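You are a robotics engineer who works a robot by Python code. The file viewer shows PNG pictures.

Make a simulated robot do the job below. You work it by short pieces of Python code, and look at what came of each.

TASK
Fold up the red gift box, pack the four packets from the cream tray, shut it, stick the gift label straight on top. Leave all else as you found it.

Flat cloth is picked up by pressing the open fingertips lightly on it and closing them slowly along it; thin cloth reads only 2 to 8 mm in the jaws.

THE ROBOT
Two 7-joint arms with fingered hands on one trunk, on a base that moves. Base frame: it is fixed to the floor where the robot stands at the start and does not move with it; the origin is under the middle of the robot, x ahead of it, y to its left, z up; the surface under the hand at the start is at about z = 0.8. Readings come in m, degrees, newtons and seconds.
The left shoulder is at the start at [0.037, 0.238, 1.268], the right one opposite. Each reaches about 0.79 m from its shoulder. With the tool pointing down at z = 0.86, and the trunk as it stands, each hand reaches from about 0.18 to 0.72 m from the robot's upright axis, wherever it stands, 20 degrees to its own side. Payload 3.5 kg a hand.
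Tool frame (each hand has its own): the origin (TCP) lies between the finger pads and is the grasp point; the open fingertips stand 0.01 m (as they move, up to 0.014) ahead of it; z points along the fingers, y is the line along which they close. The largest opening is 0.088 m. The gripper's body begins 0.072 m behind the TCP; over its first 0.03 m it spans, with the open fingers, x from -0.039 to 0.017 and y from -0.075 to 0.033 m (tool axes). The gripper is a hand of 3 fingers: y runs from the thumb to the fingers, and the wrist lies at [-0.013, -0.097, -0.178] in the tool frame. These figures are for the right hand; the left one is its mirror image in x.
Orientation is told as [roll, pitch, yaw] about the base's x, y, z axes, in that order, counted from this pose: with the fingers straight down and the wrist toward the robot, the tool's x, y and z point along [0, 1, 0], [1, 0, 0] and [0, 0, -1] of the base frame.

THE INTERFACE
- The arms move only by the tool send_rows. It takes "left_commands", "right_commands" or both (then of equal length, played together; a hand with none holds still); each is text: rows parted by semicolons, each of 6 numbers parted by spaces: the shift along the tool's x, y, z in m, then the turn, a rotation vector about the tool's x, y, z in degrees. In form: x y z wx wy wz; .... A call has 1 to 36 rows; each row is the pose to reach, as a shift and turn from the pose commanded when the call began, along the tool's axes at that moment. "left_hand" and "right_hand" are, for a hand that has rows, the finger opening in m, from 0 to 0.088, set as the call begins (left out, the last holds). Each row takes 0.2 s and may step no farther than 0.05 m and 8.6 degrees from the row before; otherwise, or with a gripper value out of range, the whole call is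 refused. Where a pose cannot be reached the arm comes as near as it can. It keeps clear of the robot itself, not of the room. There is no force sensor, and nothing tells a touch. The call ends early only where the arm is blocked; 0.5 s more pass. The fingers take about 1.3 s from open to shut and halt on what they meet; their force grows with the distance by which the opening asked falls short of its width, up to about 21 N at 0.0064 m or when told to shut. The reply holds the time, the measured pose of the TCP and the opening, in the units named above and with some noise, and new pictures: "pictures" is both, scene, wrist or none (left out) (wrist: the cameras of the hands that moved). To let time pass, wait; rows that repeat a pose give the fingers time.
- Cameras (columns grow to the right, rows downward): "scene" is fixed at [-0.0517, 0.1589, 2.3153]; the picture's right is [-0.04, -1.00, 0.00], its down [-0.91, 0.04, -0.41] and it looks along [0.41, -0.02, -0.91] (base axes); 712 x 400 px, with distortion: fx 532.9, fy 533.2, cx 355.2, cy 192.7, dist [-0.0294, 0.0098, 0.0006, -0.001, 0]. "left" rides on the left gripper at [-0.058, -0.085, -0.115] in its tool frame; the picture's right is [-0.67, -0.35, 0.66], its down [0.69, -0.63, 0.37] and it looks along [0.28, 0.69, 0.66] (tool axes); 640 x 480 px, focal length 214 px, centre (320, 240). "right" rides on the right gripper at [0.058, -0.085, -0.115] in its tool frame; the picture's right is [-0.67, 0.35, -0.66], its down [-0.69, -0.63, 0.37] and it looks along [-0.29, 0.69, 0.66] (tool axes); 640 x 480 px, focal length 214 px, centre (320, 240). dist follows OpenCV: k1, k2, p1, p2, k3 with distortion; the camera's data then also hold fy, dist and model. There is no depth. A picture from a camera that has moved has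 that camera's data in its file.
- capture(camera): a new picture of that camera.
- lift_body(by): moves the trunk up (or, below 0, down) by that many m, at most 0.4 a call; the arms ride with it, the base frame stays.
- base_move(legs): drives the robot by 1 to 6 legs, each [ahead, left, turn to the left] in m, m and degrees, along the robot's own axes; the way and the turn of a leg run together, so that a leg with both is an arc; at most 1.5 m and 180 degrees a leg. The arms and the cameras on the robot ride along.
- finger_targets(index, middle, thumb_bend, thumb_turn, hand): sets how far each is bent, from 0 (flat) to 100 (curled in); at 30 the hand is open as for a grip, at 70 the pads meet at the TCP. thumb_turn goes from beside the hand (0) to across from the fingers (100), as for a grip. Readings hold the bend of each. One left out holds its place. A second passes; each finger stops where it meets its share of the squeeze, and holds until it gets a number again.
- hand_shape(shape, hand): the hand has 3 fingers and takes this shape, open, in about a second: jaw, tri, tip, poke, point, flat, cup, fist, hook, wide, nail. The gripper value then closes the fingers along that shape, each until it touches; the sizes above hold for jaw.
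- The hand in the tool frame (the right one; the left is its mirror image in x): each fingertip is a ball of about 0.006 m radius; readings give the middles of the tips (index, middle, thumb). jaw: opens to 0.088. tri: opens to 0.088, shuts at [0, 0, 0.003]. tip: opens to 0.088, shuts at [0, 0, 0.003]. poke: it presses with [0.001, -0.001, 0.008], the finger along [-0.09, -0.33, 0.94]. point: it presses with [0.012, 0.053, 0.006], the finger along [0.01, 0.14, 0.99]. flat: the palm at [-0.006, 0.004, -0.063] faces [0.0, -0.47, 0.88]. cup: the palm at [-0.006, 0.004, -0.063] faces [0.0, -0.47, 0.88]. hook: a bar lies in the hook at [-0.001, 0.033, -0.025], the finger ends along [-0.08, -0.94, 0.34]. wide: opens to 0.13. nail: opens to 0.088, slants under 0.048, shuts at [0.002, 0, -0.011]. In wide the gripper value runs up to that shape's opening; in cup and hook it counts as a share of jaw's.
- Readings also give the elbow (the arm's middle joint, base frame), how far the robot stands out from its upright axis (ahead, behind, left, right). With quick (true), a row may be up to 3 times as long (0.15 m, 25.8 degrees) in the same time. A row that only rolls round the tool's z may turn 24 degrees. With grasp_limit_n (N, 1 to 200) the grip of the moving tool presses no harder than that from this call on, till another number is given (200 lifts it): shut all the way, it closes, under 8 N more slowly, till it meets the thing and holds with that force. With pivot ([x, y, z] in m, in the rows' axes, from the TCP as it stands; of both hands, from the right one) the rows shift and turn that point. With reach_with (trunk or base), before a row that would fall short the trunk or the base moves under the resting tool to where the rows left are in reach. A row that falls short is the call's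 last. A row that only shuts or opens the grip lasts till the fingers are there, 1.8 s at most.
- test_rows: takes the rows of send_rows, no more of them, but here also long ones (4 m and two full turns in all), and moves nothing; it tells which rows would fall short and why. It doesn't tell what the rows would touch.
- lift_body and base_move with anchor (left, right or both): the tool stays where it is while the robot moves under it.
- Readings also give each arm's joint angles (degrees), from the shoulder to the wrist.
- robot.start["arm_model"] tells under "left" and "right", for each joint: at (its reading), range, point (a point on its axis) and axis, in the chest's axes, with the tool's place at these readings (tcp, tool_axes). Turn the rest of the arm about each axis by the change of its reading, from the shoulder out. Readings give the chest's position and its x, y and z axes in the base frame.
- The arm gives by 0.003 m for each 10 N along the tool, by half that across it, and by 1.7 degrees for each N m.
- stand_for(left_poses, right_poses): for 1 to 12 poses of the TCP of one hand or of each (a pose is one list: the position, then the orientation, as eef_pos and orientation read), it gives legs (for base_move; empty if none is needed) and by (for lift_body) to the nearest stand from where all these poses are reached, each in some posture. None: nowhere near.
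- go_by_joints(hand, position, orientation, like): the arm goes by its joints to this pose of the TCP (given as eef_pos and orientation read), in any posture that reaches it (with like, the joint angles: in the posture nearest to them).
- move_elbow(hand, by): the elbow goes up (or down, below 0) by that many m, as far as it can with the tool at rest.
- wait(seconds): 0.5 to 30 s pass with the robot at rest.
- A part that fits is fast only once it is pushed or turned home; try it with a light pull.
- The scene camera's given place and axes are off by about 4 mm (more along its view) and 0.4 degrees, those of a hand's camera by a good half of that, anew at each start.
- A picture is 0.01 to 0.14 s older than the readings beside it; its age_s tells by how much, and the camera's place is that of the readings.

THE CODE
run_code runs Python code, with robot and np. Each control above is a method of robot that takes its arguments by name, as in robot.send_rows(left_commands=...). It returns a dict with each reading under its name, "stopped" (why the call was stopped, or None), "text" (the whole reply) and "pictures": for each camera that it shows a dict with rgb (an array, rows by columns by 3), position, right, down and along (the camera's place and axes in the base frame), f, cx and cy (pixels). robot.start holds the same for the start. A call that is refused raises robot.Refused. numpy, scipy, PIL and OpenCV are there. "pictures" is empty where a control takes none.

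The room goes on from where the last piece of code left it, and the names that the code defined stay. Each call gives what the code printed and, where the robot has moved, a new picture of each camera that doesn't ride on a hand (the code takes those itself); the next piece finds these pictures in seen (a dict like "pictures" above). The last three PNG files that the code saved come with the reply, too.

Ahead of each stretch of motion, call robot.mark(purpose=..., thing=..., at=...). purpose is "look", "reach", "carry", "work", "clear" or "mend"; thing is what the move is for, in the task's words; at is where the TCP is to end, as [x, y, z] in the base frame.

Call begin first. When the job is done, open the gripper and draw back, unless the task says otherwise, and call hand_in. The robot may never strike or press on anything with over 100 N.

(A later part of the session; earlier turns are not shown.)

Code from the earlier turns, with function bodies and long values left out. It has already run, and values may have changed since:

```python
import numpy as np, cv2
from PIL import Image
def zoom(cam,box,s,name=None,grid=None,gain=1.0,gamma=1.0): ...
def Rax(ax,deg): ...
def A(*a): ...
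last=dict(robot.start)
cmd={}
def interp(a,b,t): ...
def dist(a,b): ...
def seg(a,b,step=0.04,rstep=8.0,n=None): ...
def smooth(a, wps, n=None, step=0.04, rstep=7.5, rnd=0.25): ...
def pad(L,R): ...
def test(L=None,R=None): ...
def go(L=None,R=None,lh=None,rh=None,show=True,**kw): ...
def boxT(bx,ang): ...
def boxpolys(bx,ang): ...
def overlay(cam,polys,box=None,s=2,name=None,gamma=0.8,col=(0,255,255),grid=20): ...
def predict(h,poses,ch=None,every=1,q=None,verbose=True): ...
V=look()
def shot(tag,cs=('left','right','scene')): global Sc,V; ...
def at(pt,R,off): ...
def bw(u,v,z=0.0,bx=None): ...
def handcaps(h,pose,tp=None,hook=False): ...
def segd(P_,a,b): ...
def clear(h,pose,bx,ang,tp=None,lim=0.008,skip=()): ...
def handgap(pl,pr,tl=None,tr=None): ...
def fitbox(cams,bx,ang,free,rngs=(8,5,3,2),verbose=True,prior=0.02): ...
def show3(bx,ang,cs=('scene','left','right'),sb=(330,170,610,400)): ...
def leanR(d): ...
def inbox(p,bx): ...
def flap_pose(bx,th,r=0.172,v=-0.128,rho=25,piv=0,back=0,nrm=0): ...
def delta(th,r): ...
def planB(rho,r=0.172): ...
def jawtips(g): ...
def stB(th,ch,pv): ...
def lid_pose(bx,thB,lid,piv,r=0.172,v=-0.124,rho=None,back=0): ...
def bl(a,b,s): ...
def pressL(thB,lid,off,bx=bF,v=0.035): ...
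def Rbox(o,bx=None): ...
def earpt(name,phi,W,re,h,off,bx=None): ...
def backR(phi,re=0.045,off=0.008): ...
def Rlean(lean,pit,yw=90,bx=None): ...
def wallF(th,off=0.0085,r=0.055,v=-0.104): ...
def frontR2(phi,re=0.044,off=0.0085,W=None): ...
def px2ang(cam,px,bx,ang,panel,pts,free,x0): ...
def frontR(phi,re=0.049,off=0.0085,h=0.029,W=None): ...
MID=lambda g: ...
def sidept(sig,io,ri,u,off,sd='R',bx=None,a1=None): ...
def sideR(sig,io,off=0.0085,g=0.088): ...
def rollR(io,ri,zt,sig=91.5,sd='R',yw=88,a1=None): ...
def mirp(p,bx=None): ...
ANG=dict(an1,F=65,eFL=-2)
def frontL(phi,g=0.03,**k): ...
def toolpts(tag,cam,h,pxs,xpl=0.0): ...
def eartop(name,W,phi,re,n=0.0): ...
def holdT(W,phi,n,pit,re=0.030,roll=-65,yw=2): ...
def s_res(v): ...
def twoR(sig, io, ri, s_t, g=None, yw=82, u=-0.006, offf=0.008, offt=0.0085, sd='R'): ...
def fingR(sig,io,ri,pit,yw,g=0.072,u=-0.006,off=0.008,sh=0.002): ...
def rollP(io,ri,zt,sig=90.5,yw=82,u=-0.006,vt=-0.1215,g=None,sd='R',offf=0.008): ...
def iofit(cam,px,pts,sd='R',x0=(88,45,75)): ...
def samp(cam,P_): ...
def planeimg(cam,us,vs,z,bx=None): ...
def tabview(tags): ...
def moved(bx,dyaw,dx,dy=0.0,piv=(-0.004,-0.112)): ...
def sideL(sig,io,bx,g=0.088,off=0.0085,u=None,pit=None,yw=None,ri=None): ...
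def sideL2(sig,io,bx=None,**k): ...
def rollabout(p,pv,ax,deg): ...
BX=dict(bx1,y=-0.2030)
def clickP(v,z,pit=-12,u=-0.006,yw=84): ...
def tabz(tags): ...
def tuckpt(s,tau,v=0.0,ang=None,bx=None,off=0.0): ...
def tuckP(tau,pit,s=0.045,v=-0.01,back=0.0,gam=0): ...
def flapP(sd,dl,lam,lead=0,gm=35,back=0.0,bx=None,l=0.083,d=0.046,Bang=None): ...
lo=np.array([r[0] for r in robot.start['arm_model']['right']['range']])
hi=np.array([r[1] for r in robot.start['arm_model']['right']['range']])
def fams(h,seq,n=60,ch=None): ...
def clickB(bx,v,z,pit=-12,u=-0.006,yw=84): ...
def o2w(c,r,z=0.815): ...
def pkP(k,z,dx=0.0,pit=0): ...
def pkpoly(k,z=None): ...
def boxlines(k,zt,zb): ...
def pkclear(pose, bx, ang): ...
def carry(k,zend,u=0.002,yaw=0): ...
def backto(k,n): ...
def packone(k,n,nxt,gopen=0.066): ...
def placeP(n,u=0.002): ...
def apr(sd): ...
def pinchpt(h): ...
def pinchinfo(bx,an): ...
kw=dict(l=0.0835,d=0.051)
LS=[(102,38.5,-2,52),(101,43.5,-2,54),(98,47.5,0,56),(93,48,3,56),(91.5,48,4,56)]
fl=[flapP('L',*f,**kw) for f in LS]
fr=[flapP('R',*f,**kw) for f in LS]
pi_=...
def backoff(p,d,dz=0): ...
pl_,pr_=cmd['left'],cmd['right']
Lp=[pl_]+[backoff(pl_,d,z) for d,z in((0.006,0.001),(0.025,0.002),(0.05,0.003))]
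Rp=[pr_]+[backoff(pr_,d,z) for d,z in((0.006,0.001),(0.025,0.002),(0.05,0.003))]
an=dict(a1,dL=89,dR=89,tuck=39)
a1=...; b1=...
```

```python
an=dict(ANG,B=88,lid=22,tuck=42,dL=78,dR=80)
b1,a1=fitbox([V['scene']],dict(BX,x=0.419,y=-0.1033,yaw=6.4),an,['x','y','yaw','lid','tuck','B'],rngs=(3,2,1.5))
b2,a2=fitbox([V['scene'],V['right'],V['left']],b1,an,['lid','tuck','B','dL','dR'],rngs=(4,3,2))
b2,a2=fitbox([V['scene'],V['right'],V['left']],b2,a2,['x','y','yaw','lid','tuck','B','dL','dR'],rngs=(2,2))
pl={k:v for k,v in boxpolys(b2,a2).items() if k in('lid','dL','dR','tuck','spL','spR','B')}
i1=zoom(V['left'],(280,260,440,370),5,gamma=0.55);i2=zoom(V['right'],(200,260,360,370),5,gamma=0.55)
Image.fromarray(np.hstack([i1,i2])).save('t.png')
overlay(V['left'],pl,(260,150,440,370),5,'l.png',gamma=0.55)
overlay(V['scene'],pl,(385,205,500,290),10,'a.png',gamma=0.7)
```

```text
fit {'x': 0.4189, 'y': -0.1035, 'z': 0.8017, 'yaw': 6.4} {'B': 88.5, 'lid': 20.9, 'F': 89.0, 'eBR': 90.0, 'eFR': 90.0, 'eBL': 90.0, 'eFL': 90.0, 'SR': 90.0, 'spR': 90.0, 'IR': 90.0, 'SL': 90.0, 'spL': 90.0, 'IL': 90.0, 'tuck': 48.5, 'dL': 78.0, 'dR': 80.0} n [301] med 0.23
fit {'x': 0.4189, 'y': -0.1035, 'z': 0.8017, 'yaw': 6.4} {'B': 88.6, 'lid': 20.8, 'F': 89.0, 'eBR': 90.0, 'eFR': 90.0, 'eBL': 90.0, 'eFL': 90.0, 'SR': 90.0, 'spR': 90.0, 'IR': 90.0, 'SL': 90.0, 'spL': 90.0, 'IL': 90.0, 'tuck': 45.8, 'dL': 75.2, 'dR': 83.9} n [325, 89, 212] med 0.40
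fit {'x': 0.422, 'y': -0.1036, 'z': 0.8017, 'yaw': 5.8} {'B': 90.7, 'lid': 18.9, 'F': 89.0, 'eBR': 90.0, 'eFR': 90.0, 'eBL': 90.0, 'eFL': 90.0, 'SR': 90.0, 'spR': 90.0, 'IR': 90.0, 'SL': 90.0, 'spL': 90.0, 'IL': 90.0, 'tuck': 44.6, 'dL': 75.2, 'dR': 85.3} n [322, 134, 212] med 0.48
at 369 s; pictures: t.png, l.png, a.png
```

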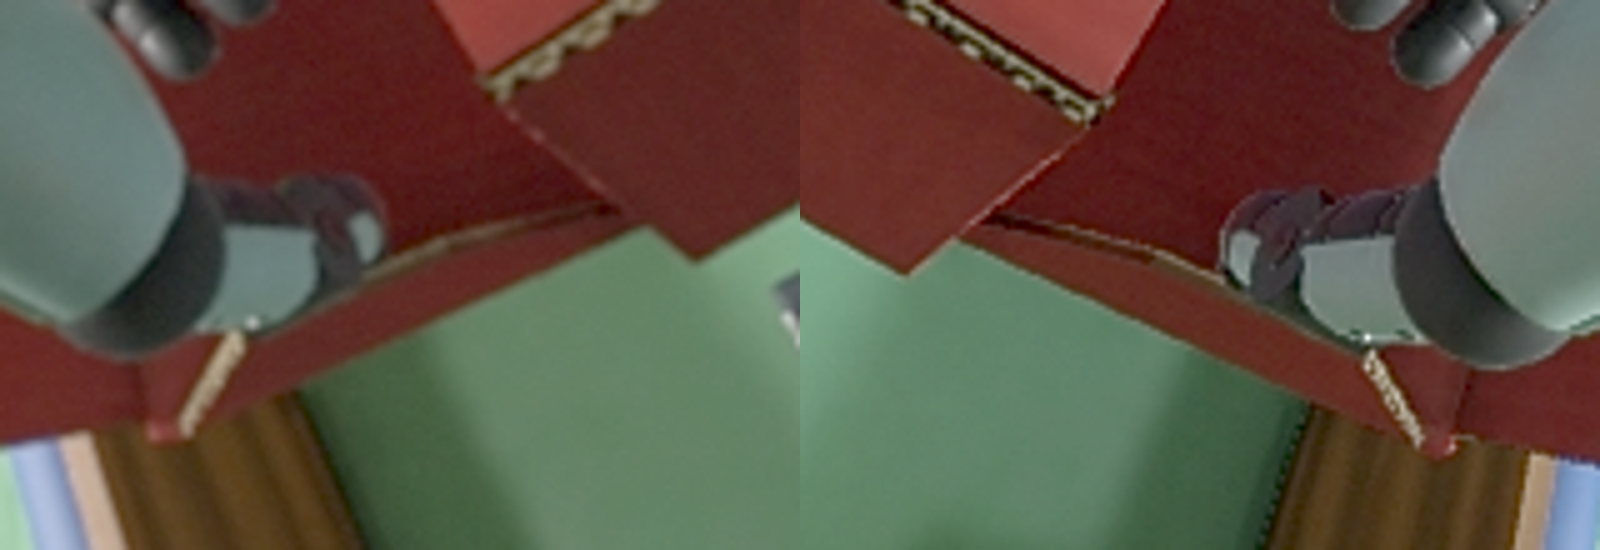

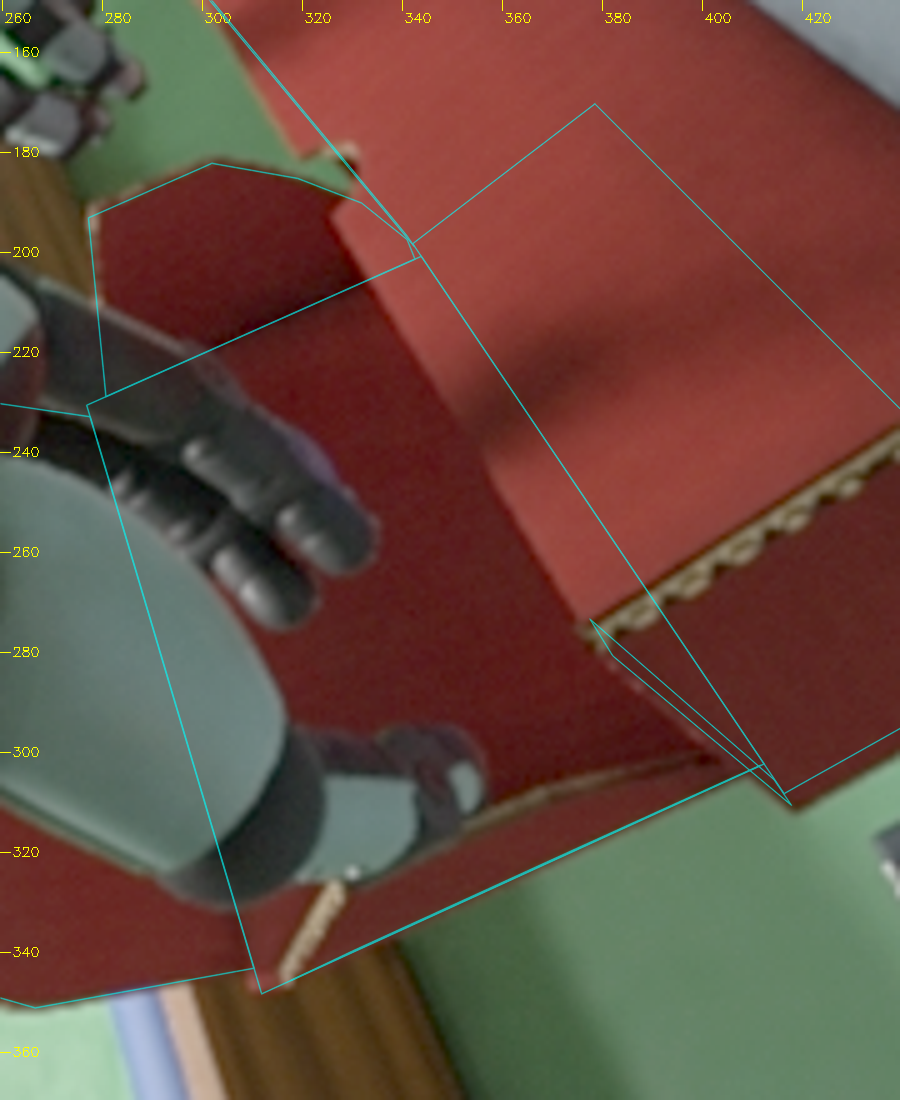

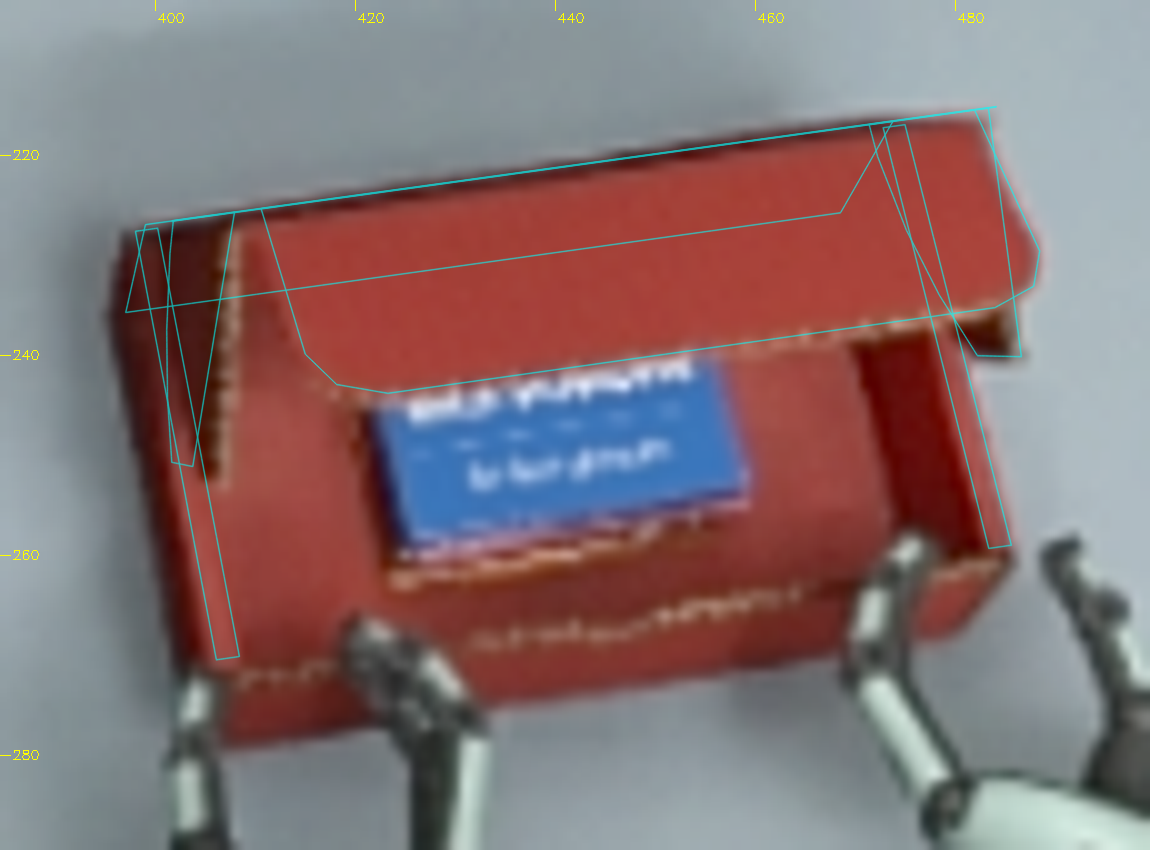

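```python
BX.update(x=0.4196,y=-0.1035,yaw=6.3);ANG.update(B=88.5,lid=23,tuck=43,dL=82,dR=82)
GV=0.052;TV=jawtips(GV);TV[:,2]=0.0035
def angs(lam,tau,Bang=None):
    Bang=ANG['B'] if Bang is None else Bang
    return dict(ANG,B=Bang,lid=lam+90-Bang,tuck=tau,dL=np.interp(lam,[22,35],[82,89]),dR=np.interp(lam,[22,35],[82,89]))
def liddist(p,an,tp=TV):
    Rl,tl=boxT(BX,an)['lid'];q=[Rl.T@(p[0]+p[1]@t-tl) for t in tp[:2]];i=int(np.argmin([-x[2] for x in q]));return -q[i][2]-0.0075,q[i][0]-0.1445
def vR(pit,gam=12): return Rbox([0,pit,0])@Rax('y',gam)
def thumbP(lam,tau,s,pit,off=0.008,v=-0.005): return at(tuckpt(s,tau,v,angs(lam,tau),off=off),vR(pit),TV[2])
from scipy.optimize import brentq
def pitfor(lam,tau,s,gap=0.0): return brentq(lambda p:liddist(thumbP(lam,tau,s,p),angs(lam,tau))[0]-gap,-70,10)
for lam in(45,50,55,60,63.5): p_=pitfor(lam,114,0.049);print(lam,round(p_,1),liddist(thumbP(lam,114,0.049,p_),angs(lam,114)))
VS=[(21.5,43,.057,-18),(26,46,.0565,-20),(32,48,.056,-22),(38,50,.0555,-24),(43,54,.055,-26),(45,63,.054,-28),(45,74,.053,-30),(45,86,.052,-31),(45,98,.0507,-32),(45,108,.0497,-33),(45,115,.049,-33)]
for lam,tau,s,p_ in VS:
    p=thumbP(lam,tau,s,p_);print(lam,tau,inbox(p[0]+p[1]@TV[2],BX).round(3),np.round(liddist(p,angs(lam,tau)),4),clear('right',p,BX,angs(lam,tau),TV,0.012))
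TLs=jawtips(0.012)*A(-1,1,1)
def stopP(du=0.0,v=0.005,z=0.062,yw=-103,pit=-42): return at(bw(0.0767+du,v,z),Rbox([0,pit,yw]),TLs[0])
for lam in(22,45,90): print(lam,clear('left',stopP(),BX,angs(lam,100),TLs,0.012))
print([(n,b.round(3)) for n,a,b,r in handcaps('left',stopP(),TLs) if n in('wrist','cam')])
```

```text
45 -16.8 (np.float64(-8.673617379884035e-17), np.float64(0.08648320246133279))
50 -21.8 (np.float64(-3.0357660829594124e-17), np.float64(0.0864832024613329))
55 -26.8 (np.float64(-8.673617379884035e-18), np.float64(0.08648320246133287))
60 -31.8 (np.float64(-1.474514954580286e-16), np.float64(0.08648320246133295))
63.5 -35.3 (np.float64(-8.413408858487514e-17), np.float64(0.08648320246133287))
21.5 43 [-0.027 -0.005  0.232] [0.0232 0.1724] thumb3/tuck:0
26 46 [-0.04  -0.005  0.221] [0.0209 0.1675] thumb3/tuck:0
32 48 [-0.055 -0.005  0.207] [0.0189 0.1615] thumb3/tuck:0
38 50 [-0.067 -0.005  0.191] [0.0168 0.1555] thumb3/tuck:0
43 54 [-0.076 -0.005  0.175] [0.0134 0.1493] thumb3/tuck:0
45 63 [-0.078 -0.005  0.162] [0.0087 0.1421] thumb3/tuck:0
45 74 [-0.074 -0.005  0.152] [0.0051 0.1349] thumb3/tuck:0 middle3/lid:6 middle3/tuck:6 index3/lid:8 index3/tuck:8
45 86 [-0.069 -0.005  0.143] [0.0028 0.1253] thumb3/tuck:0 middle3/lid:3 index3/lid:4 index3/tuck:4 middle3/tuck:5
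45 98 [-0.061 -0.005  0.135] [0.0031 0.1156] thumb3/tuck:0 middle3/lid:3 index3/lid:4 index3/tuck:10 middle3/tuck:11
45 108 [-0.054 -0.005  0.13 ] [0.005  0.1081] thumb3/tuck:0 middle3/lid:5 index3/lid:6
45 115 [-0.048 -0.005  0.127] [0.0069 0.1024] thumb3/tuck:0 middle3/lid:7 index3/lid:8
22 index2/B:-1 index2/lid:-1 index3/B:0 index3/lid:0 index1/lid:5 thumb1/B:9 thumb1/lid:9 thumb3/B:10
45 index2/B:-1 index2/lid:-1 index3/B:0 index3/lid:0 thumb1/B:9 thumb1/lid:9 thumb3/B:10 index1/lid:11
90 index2/B:-1 index2/lid:-1 index3/B:0 index3/lid:0 thumb1/B:9 thumb1/lid:9 thumb3/B:10
[('wrist', array([0.538, 0.122, 0.928])), ('cam', array([0.454, 0.104, 0.888]))]
at 369 s; pictures: none, as the robot has not moved
```

```python
def stopP(du=0.0,v=0.005,z=0.056,yw=-104,pit=-42): return at(bw(0.0767+du,v,z),Rbox([0,pit,yw]),TLs[0])
VS=[(21.5,43,.057,-20),(26,46,.0565,-22),(32,48,.056,-24),(38,50,.0555,-27),(43,54,.055,-30),(45,63,.054,-33),(45,74,.053,-34),(45,86,.052,-34),(45,98,.0507,-34),(45,108,.0497,-34),(45,115,.049,-34)]
pl_,pr_=cmd['left'],cmd['right']
preR=thumbP(*VS[0],off=0.02)
Ri=lambda t:interp(pr_,preR,t)[1]
wR=[(bw(-0.10,-0.10,0.155),Ri(0.2)),(bw(-0.10,-0.07,0.245),Ri(0.62)),(bw(-0.045,-0.025,0.29),Ri(0.92)),(preR[0]+A(0,0,0.018),preR[1]),preR]
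Rp=smooth(pr_,wR,step=0.036,rstep=7.6)
sp_=stopP(0.008);Li=lambda t:interp(pl_,sp_,t)[1]
wL=[(bw(-0.08,0.155,0.112),Li(0.2)),(bw(0.0,0.185,0.105),Li(0.55)),(bw(0.115,0.155,0.085),Li(0.9)),(stopP(0.025,0.05,0.064)[0],sp_[1]),sp_]
Lp=smooth(pl_,wL,step=0.04,rstep=7.6)
print(len(Lp),len(Rp));Lp,Rp=pad(Lp,Rp)
for a,b in zip(Lp,Rp): print(inbox(a[0],BX).round(3),clear('left',a,BX,ANG,jawtips(0.02)*A(-1,1,1),0.018),'|',inbox(b[0],BX).round(3),clear('right',b,BX,ANG,TV,0.018),round(handgap(a,b,TLs,TV)[0],3))
fr=[thumbP(*f) for f in VS]+[thumbP(l,115,0.049,-35) for l in(52,58,63.5)]
print(test(Lp+[stopP()]*len(fr),Rp+fr))
o=predict('left',Lp);print([np.round(x[0]).astype(int).tolist() for x in o[::3]])
o=predict('right',Rp+fr);print([np.round(x[0]).astype(int).tolist() for x in o[::3]])
LB=np.array([[x_,y_,0.873] for x_ in np.linspace(0.59,0.706,12) for y_ in np.linspace(0.02,0.14,12)])
print('label gap',min(segd(LB,a,b).min()-r for p in Lp for n,a,b,r in handcaps('left',p,TLs)))
```

```text
16 16
[-0.077  0.113  0.108] index3/F:18 | [-0.082 -0.097  0.116]  0.114
[-0.077  0.133  0.11 ]  | [-0.089 -0.098  0.133]  0.138
[-0.072  0.149  0.11 ]  | [-0.095 -0.097  0.15 ]  0.158
[-0.06  0.16  0.11]  | [-0.098 -0.095  0.165]  0.173
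[-0.045  0.168  0.109]  | [-0.099 -0.091  0.181]  0.188
[-0.027  0.174  0.107]  | [-0.1   -0.086  0.196]  0.202
[-0.007  0.177  0.105]  | [-0.1   -0.081  0.21 ]  0.217
[0.014 0.177 0.102]  | [-0.098 -0.076  0.225]  0.228
[0.037 0.175 0.098]  | [-0.094 -0.069  0.238]  0.238
[0.061 0.169 0.094]  | [-0.087 -0.061  0.251]  0.246
[0.085 0.159 0.089]  | [-0.078 -0.052  0.262]  0.25
[0.105 0.14  0.082]  | [-0.065 -0.042  0.273]  0.246
[0.112 0.105 0.071]  | [-0.05  -0.031  0.281]  0.228
[0.108 0.068 0.062]  | [-0.027 -0.018  0.284]  0.2
[0.098 0.031 0.054] index2/B:12 index2/lid:12 index3/B:14 index3/lid:14 index1/lid:18 | [ 0.004 -0.007  0.271]  0.16
[0.092 0.015 0.051] index2/B:6 index2/lid:6 index3/B:8 index3/lid:8 index1/lid:11 index1/B:14 | [ 0.007 -0.006  0.257] thumb3/tuck:12 0.141
left hand would fall short: row 13, 14, 15, 16, 17, 18, 19, 20, 21, 22, 23, 24, 25, 26, 27, 28, 29, 30 (row 13: the arm is stretched; short by 0.025 m and 4.0 degrees; the last pose is in reach with the trunk moved by -0.1 m; with reach_with the robot looks for a place from which the rows are in reach)
right hand would fall short: row 4, 5, 6, 7, 8, 9, 10, 11, 12, 13, 14, 15, 16, 17, 18, 19, 20, 21, 22, 23, 24, 25, 26, 27, 28, 29, 30 (row 4: joint 4 at its end (1 is at the shoulder); short by 0.006 m and 3.0 degrees; another posture of the arm reaches the last pose; with reach_with the robot looks for a place from which the rows are in reach)
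left fingertips at the last pose, as now bent (base frame): [[0.494, -0.096, 0.864], [0.508, -0.098, 0.864], [0.503, -0.065, 0.837]]
right fingertips at the last pose, as now bent (base frame): [[0.404, -0.105, 0.92], [0.408, -0.12, 0.918], [0.371, -0.114, 0.896]]
left max err 55.1mm 38.2deg elbow z min 1.064 end [0.248 0.247 1.123] wrist z 0.95 1.006 q [  87.   47. -106.   90.  -90.  -21.  170.]
[[63, 62, -98, 138, -22, -80, 53], [70, 83, -98, 136, -39, -37, 71], [94, 80, -119, 113, -114, -28, 166], [107, 63, -139, 102, -90, -44, 170], [93, 57, -116, 94, -90, -28, 170], [87, 47, -106, 90, -90, -21, 170]]
right max err 24.3mm 1.8deg elbow z min 0.839 end [ 0.053 -0.365  0.846] wrist z 0.951 1.209 q [ 23.   7. -35. 121.   0. -74.  61.]
[[50, 63, -79, 134, -31, -56, 41], [7, 15, -22, 142, 24, -57, -36], [12, -21, -16, 142, 22, -86, -32], [31, -21, -15, 142, 24, -117, 10], [48, -21, -8, 130, 30, -133, 45], [52, -18, -6, 115, 28, -122, 55], [40, -14, -16, 124, 24, -115, 55], [28, -2, -30, 130, 12, -95, 57], [27, 3, -31, 126, 8, -86, 59], [25, 5, -33, 123, 4, -79, 60]]
label gap 0.007411380866190129
at 369 s; pictures: scene
```

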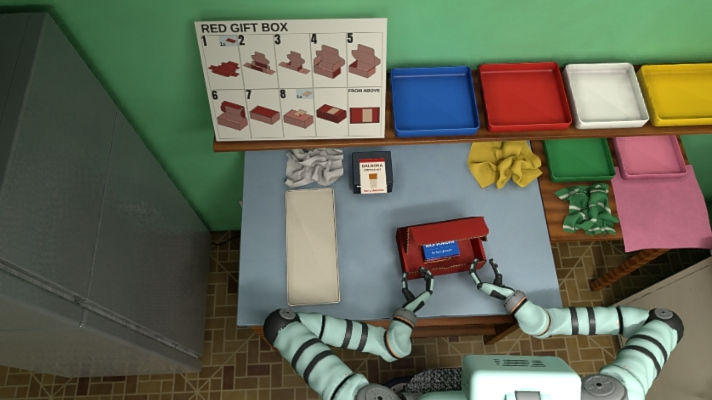

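```python
def stopP(du=0.0,v=0.0,z=0.056,yw=-94,pit=-28): return at(bw(0.0767+du,v,z),Rbox([0,pit,yw]),TLs[0])
for yw_,pit_ in((-94,-28),(-90,-25),(-97,-25)):
    for du in(0.002,0.004): print(yw_,pit_,du,clear('left',stopP(du,yw=yw_,pit=pit_),BX,angs(22,43),TLs,0.008),[(n,b.round(3)) for n,a,b,r in handcaps('left',stopP(du,yw=yw_,pit=pit_),TLs) if n in('wrist',)])
def score(h,seq):
    o=predict(h,seq,verbose=False);Q=np.array([x[0] for x in o]);q0=A(*last[h+'_joint angles'])
    return max(x[1][0] for x in o)*1000+max(x[1][1] for x in o),np.minimum(Q-lo,hi-Q).min(),np.abs(np.diff(np.vstack([q0,Q]),axis=0)).max(),Q[-1].round().astype(int)
sp_=stopP(0.011)
res=[]
for nm,o1,o2 in [('a',[20,-35,-50],[0,-22,-70]),('b',[40,-15,-65],[10,-15,-75]),('c',[45,-5,-80],[15,-8,-88]),('d',[50,-25,-60],[20,-35,-75]),('e',[30,0,-70],[-5,-5,-80])]:
    wL=[(bw(-0.075,0.155,0.125),Rbox(o1)),(bw(0.0,0.185,0.12),Rbox(o2)),(bw(0.105,0.15,0.09),Rbox([0,-25,-86])),(stopP(0.025,0.05,0.066)[0],sp_[1]),sp_]
    Lp=smooth(pl_,wL,step=0.04,rstep=7.6);print(nm,len(Lp),score('left',Lp),test(Lp,None).split('\n')[0][:200]);res.append(Lp)
resR=[]
for nm,w1,o1,w2,o2 in [('a',(-0.065,-0.15,0.16),[-50,-15,80],(-0.03,-0.155,0.25),[-10,-20,45]),('b',(-0.06,-0.16,0.15),[-40,-5,80],(-0.02,-0.16,0.255),[0,-10,50]),('c',(-0.08,-0.12,0.16),[-45,-10,75],(-0.075,-0.10,0.25),[5,-12,40])]:
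    wR=[(bw(*w1),Rbox(o1)),(bw(*w2),Rbox(o2)),(bw(-0.005,-0.04,0.295),interp((preR[0],Rbox(o2)),preR,0.85)[1]),(preR[0]+A(0,0,0.016),preR[1]),preR]
    Rp=smooth(pr_,wR,step=0.04,rstep=7.6);print(nm,len(Rp),score('right',Rp+fr),test(None,Rp+fr).split('\n')[0][:200],[c for c in [clear('right',b,BX,ANG,TV,0.012) for b in Rp] if c]);resR.append(Rp)
```

```text
-94 -28 0.002 index2/B:0 index2/lid:0 index3/B:2 index1/lid:3 index3/lid:3 thumb1/B:3 thumb1/lid:3 thumb2/B:6 thumb2/lid:6 [('wrist', array([0.508, 0.099, 0.972]))]
-94 -28 0.004 index2/B:2 index2/lid:2 index3/B:4 index3/lid:4 index1/lid:5 thumb1/B:5 thumb1/lid:5 thumb2/B:8 thumb2/lid:8 [('wrist', array([0.51 , 0.099, 0.972]))]
-90 -25 0.002 index2/B:0 index2/lid:0 thumb1/lid:1 index3/B:2 thumb1/B:2 thumb2/B:2 thumb2/lid:2 index1/lid:3 index3/lid:3 thumb3/B:5 thumb3/lid:5 [('wrist', array([0.495, 0.093, 0.982]))]
-90 -25 0.004 index2/B:2 index2/lid:2 thumb1/lid:3 index3/B:4 thumb1/B:4 thumb2/B:4 thumb2/lid:4 index1/lid:5 index3/lid:5 thumb3/B:7 thumb3/lid:7 [('wrist', array([0.497, 0.093, 0.982]))]
-97 -25 0.002 index2/B:0 index2/lid:0 index3/B:1 index1/lid:3 index3/lid:3 thumb1/B:7 thumb1/lid:7 [('wrist', array([0.518, 0.092, 0.982]))]
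-97 -25 0.004 index2/lid:1 index2/B:2 index3/B:3 index3/lid:4 index1/lid:5 [('wrist', array([0.52 , 0.092, 0.982]))]
a 20 (np.float64(1.8253803901475005), np.float64(2.0000000000000284), np.float64(45.04198183594134), array([ 68,  24, -42,  38, 143, -79, -64])) every row is in reach
b 18 (np.float64(3.726143337296987), np.float64(2.0000000000000284), np.float64(47.965400656412925), array([ 64,   9,   4,  38, 104, -99, -54])) every row is in reach
c 17 (np.float64(5.868500858383265), np.float64(2.0000000000000284), np.float64(41.98589702597039), array([ 85,  30, -99,  39, -16,  67,  56])) every row is in reach
d 18 (np.float64(2.2720409519357343), np.float64(2.0000000000000284), np.float64(30.32477445928039), array([  87,   29, -106,   39,   -8,   68,   53])) every row is in reach
e 19 (np.float64(6.001127951449466), np.float64(2.0000000000000284), np.float64(33.611396471110886), array([  90,   28, -115,   39,    2,   69,   49])) every row is in reach
a 17 (np.float64(0.03900809414327082), np.float64(7.3266599093423395), np.float64(13.877844537133328), array([  89,   39, -101,  123,   27, -101,  154])) every row is in reach []
b 19 (np.float64(0.2284218390406501), np.float64(4.526537123619306), np.float64(28.727451741980303), array([ 101,   36, -113,  123,   31, -101,  167])) every row is in reach ['middle3/dR:12']
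c 19 (np.float64(0.03181587746705693), np.float64(3.364837464113492), np.float64(13.398577465994208), array([  85,   40,  -98,  123,   25, -100,  151])) every row is in reach ['middle2/tuck:5 middle3/tuck:7', 'middle3/tuck:2 middle2/tuck:3 index2/tuck:10 index3/tuck:11', 'middle3/tuck:-2 index3/tuck:5 middle2/tuck:11 index2/tuck:12', 'index3/tuck:6 middle3/tuck:7']
at 369 s; pictures: scene
```

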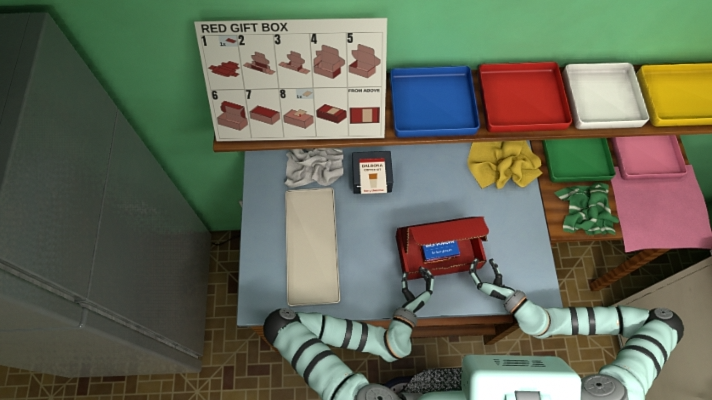

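```python
wL=[(bw(-0.06,0.16,0.125),Rbox([50,-25,-63])),(bw(0.005,0.185,0.12),Rbox([20,-35,-75])),(bw(0.108,0.15,0.09),Rbox([0,-27,-87])),(stopP(0.027,0.05,0.066)[0],sp_[1]),sp_]
Lp=smooth(pl_,wL,step=0.04,rstep=7.6);Rp=resR[0]
print(score('left',Lp));o=predict('left',Lp);print([np.round(x[0]).astype(int).tolist() for x in o])
Lp,Rp=pad(Lp,Rp)
cs=[clear('left',a,BX,ANG,jawtips(0.02)*A(-1,1,1),0.014) for a in Lp];print(cs)
print([clear('right',b,BX,ANG,TV,0.02) for b in Rp])
print('hands',min(handgap(a,b,TLs,TV)[0] for a,b in zip(Lp,Rp)),'label gap',min(segd(LB,a,b).min()-r for p in Lp for n,a,b,r in handcaps('left',p,TLs)))
t_=test(Lp,Rp);print(t_)
if t_.startswith('every row') and not any(cs[:-3]):
    robot.mark(purpose='reach',thing='tuck flap of the red gift box',at=[float(q) for q in Rp[-1][0]])
    go(L=Lp,R=Rp,lh=0.012,rh=GV)
    shot('i0')
    b1,a1=fitbox([V['scene'],V['right'],V['left']],BX,ANG,['x','y','yaw','lid','tuck','B'],rngs=(4,3,2))
    show3(b1,a1,sb=(340,170,540,310));print(last['right_fingertips'],last['left_fingertips'])
```

```text
(np.float64(0.41970391803141405), np.float64(2.0000000000000284), np.float64(18.639503920018647), array([ 77,  29, -73,  39, -46,  70,  65]))
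left max err 0.4mm 0.0deg elbow z min 1.044 end [0.257 0.174 1.053] wrist z 0.945 1.011 q [ 77.  29. -73.  39. -46.  70.  65.]
[[60, 59, -95, 137, -20, -86, 53], [59, 61, -92, 139, -17, -86, 58], [58, 63, -89, 140, -14, -85, 63], [57, 66, -86, 142, -10, -83, 68], [56, 71, -82, 142, -8, -77, 72], [57, 76, -81, 141, -8, -66, 77], [58, 81, -79, 138, -12, -51, 81], [58, 84, -76, 133, -20, -34, 86], [53, 84, -69, 126, -29, -17, 90], [48, 80, -59, 117, -32, 1, 87], [51, 76, -58, 106, -33, 17, 82], [57, 71, -61, 94, -36, 32, 80], [64, 63, -66, 79, -40, 48, 77], [71, 52, -70, 60, -43, 64, 71], [75, 42, -72, 45, -46, 73, 65], [76, 35, -73, 38, -46, 76, 62], [77, 30, -73, 38, -46, 72, 64], [77, 29, -73, 39, -46, 70, 65]]
['', '', '', '', '', '', '', '', '', '', '', '', '', '', '', '', '', 'index2/B:9 index2/lid:9 index3/B:10 index3/lid:10 thumb1/lid:11 index1/lid:12 thumb1/B:12']
['', '', '', '', '', '', 'index2/tuck:18 index3/tuck:20 middle2/tuck:20', 'index2/tuck:15 index3/tuck:17', '', '', '', '', '', '', '', '', 'thumb3/tuck:12', 'thumb3/tuck:12']
hands 0.11215522357341359 label gap 0.056602035816894346
every row is in reach
left fingertips at the last pose, as now bent (base frame): [[0.507, -0.101, 0.863], [0.521, -0.101, 0.863], [0.51, -0.064, 0.844]]
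right fingertips at the last pose, as now bent (base frame): [[0.446, -0.101, 1.063], [0.449, -0.115, 1.061], [0.407, -0.11, 1.048]]
t 374.1 stopped None
left [ 0.5113 -0.0808  0.8557] [  0.1 -27.9 -87.6] err mm [0.  0.5 0.2] 0.2deg gap 0.0121 [65.0, 64.0, 65.0, 100.0] q [73.8, 30.5, -64.9, 43.3, -55.2, 68.9, 70.4] elb [0.2525, 0.1852, 1.0431]
right [ 0.4257 -0.1107  1.0591] [ 11.8 -19.8   6.3] err mm [-1.1 -2.2  0.8] 0.3deg gap 0.0511 [47.0, 46.0, 47.0, 100.0] q [109.4, 50.8, -85.4, 118.6, 66.1, -80.0, 126.5] elb [0.2426, -0.458, 1.2443]
  | left joints allow a turn about the tool's z of: [10.0, -40.0] / right joints allow a turn about the tool's z of: [40.0, -50.0]
fit {'x': 0.4194, 'y': -0.1032, 'z': 0.8017, 'yaw': 6.4} {'B': 89.1, 'lid': 22.1, 'F': 89.0, 'eBR': 90.0, 'eFR': 90.0, 'eBL': 90.0, 'eFL': 90.0, 'SR': 90.0, 'spR': 90.0, 'IR': 90.0, 'SL': 90.0, 'spL': 90.0, 'IL': 90.0, 'tuck': 39.9, 'dL': 82.0, 'dR': 82.0} n [245, 106, 16] med 0.32
[[0.0038, 0.0326, 0.003], [-0.0106, 0.0309, 0.0029], [0.0002, -0.0334, 0.0032]] [[-0.0048, 0.013, 0.0024], [0.0088, 0.0122, 0.0031], [-0.0007, -0.0113, 0.0018]]
at 374 s; pictures: scene, a.png, l.png, r.png
```

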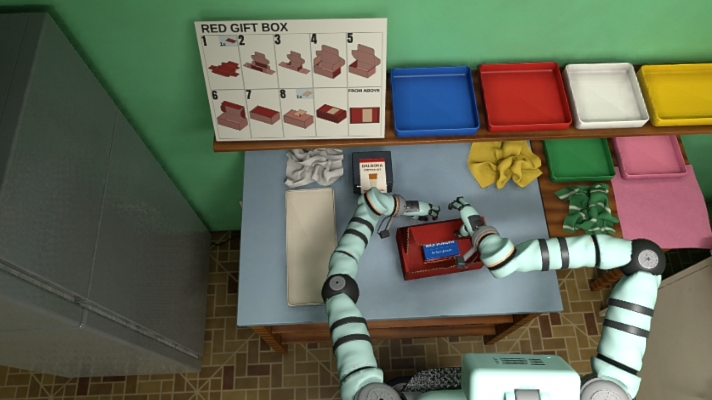

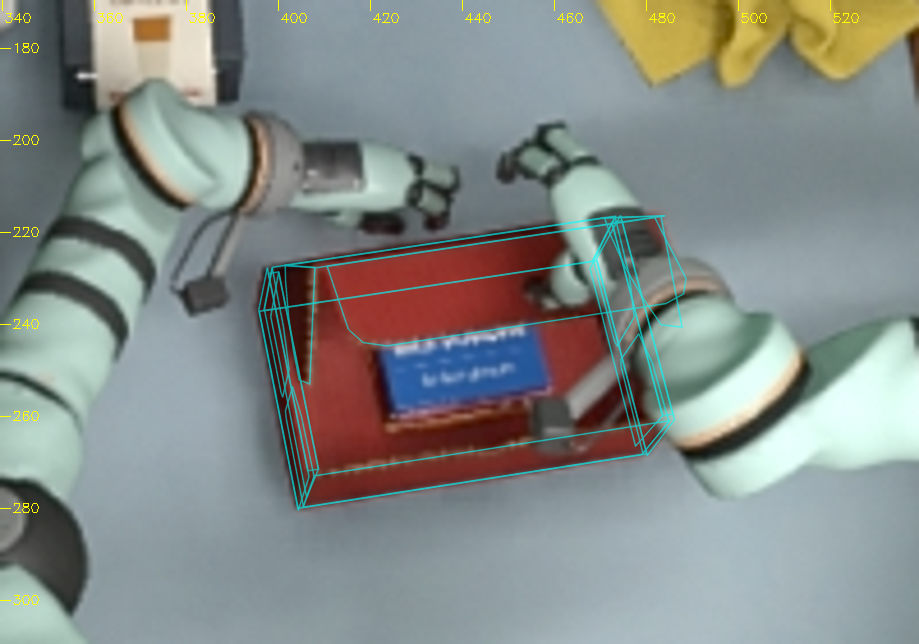

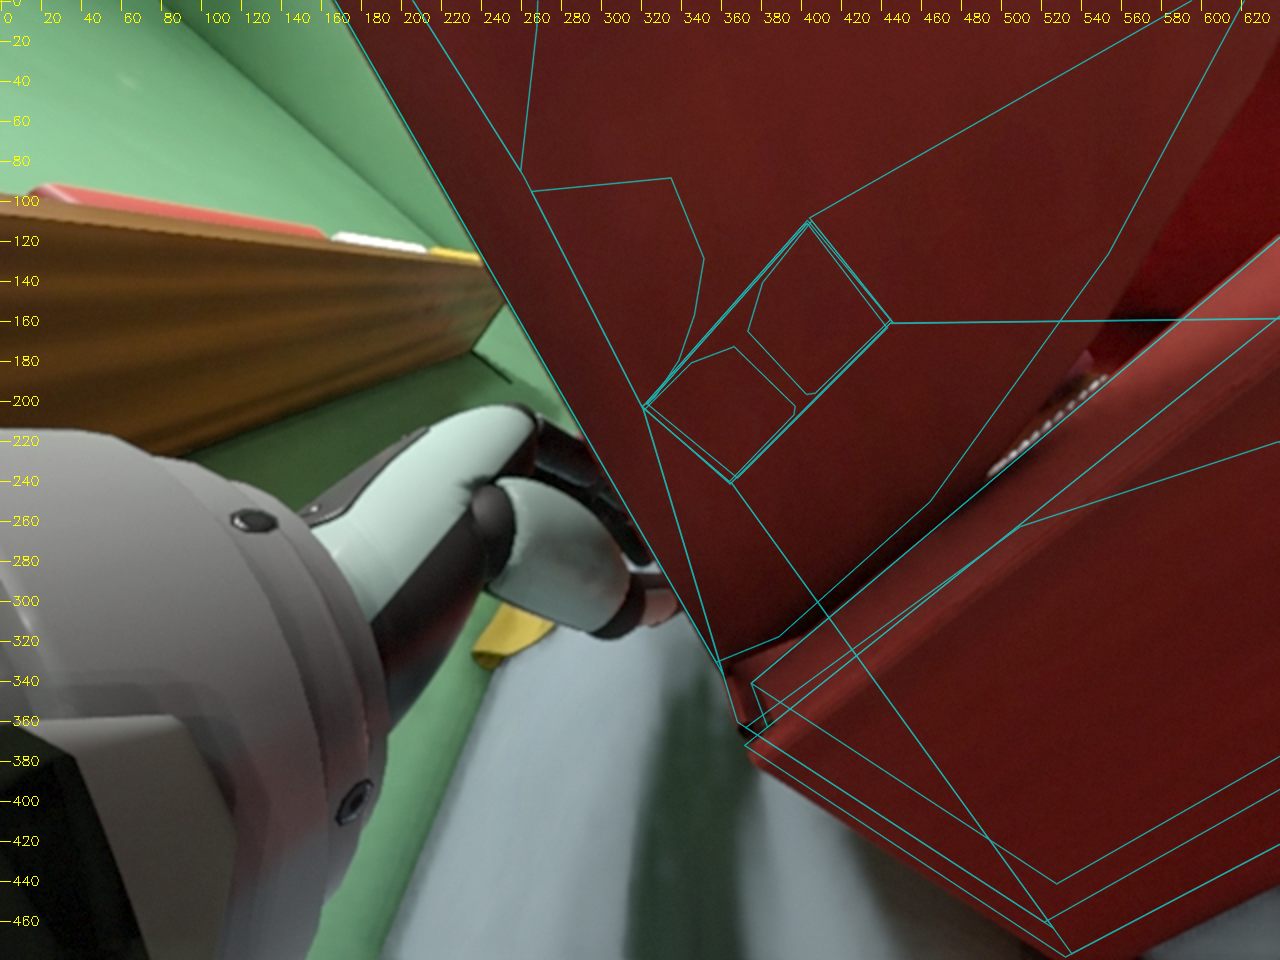

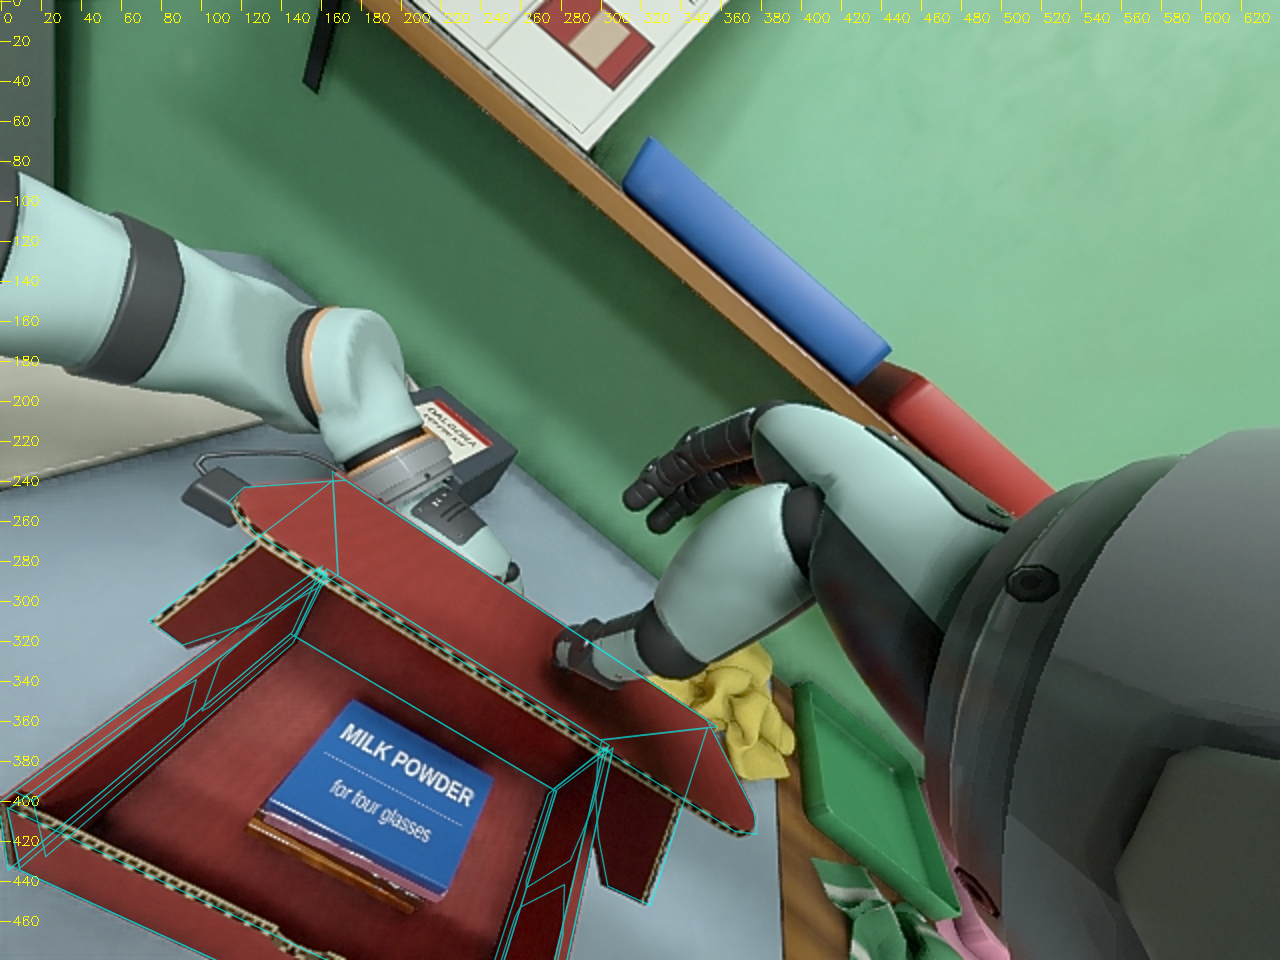

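```python
BX.update(x=0.4194,y=-0.1033,yaw=6.4);ANG.update(B=89,lid=22.1,tuck=40.5)
TV=np.array([[0.0045,0.0322,0.003],[-0.0098,0.0315,0.003],[0,-0.0328,0.003]])
VS=[(21.2,41,.057,-20),(24,43.5,.0567,-21),(28,46,.0564,-22.5),(33,48,.056,-24),(38,50,.0555,-27),(42.5,53.5,.055,-30),(44.5,60,.0543,-32.5)]
Rp=[thumbP(*f) for f in VS]
Lp=seg(cmd['left'],stopP(0.002),n=2)
print(test(Lp,Rp).split('\n')[0],[np.round(dist(a,b),3) for a,b in zip([cmd['right']]+Rp,Rp)])
robot.mark(purpose='work',thing='lid and tuck flap of the red gift box',at=[float(q) for q in Rp[-1][0]])
go(L=Lp,R=Rp)
shot('i1')
b1,a1=fitbox([V['scene'],V['right'],V['left']],BX,angs(44,58),['x','y','yaw','lid','tuck','B'],rngs=(6,4,3,2))
show3(b1,a1,sb=(340,170,540,310));print(last['right_fingertips'],last['left_fingertips'])
```

```text
every row is in reach [array([0.009, 0.1  ]), array([0.011, 1.   ]), array([0.015, 1.5  ]), array([0.017, 1.5  ]), array([0.016, 3.   ]), array([0.016, 3.   ]), array([0.011, 2.5  ])]
t 376.2 stopped None
left [ 0.5011 -0.0821  0.856 ] [  0.1 -28.  -87.6] err mm [-1.  -0.2  0.5] 0.1deg gap 0.0121 [65.0, 64.0, 65.0, 100.0] q [72.4, 32.8, -64.8, 49.1, -55.2, 65.6, 73.4] elb [0.2487, 0.1995, 1.0406]
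right [ 0.3692 -0.1123  0.9903] [ 12.  -32.9   6.6] err mm [1.3 2.4 2.9] 0.4deg gap 0.0539 [46.0, 45.0, 45.0, 100.0] q [97.9, 45.2, -93.3, 133.7, 43.6, -104.8, 151.9] elb [0.2595, -0.4454, 1.1743]
  | left joints allow a turn about the tool's z of: [20.0, -40.0] / right joints allow a turn about the tool's z of: [60.0, -290.0]
fit {'x': 0.4188, 'y': -0.1022, 'z': 0.8017, 'yaw': 6.3} {'B': 87.7, 'lid': 42.0, 'F': 89.0, 'eBR': 90.0, 'eFR': 90.0, 'eBL': 90.0, 'eFL': 90.0, 'SR': 90.0, 'spR': 90.0, 'IR': 90.0, 'SL': 90.0, 'spL': 90.0, 'IL': 90.0, 'tuck': 76.0, 'dL': 89.0, 'dR': 89.0} n [187, 70, 1] med 0.24
[[0.0038, 0.0326, 0.003], [-0.0096, 0.0339, 0.003], [0.0002, -0.0334, 0.0032]] [[-0.0048, 0.013, 0.0024], [0.0088, 0.0122, 0.0031], [-0.0007, -0.0113, 0.0018]]
at 377 s; pictures: scene, a.png, l.png, r.png
```

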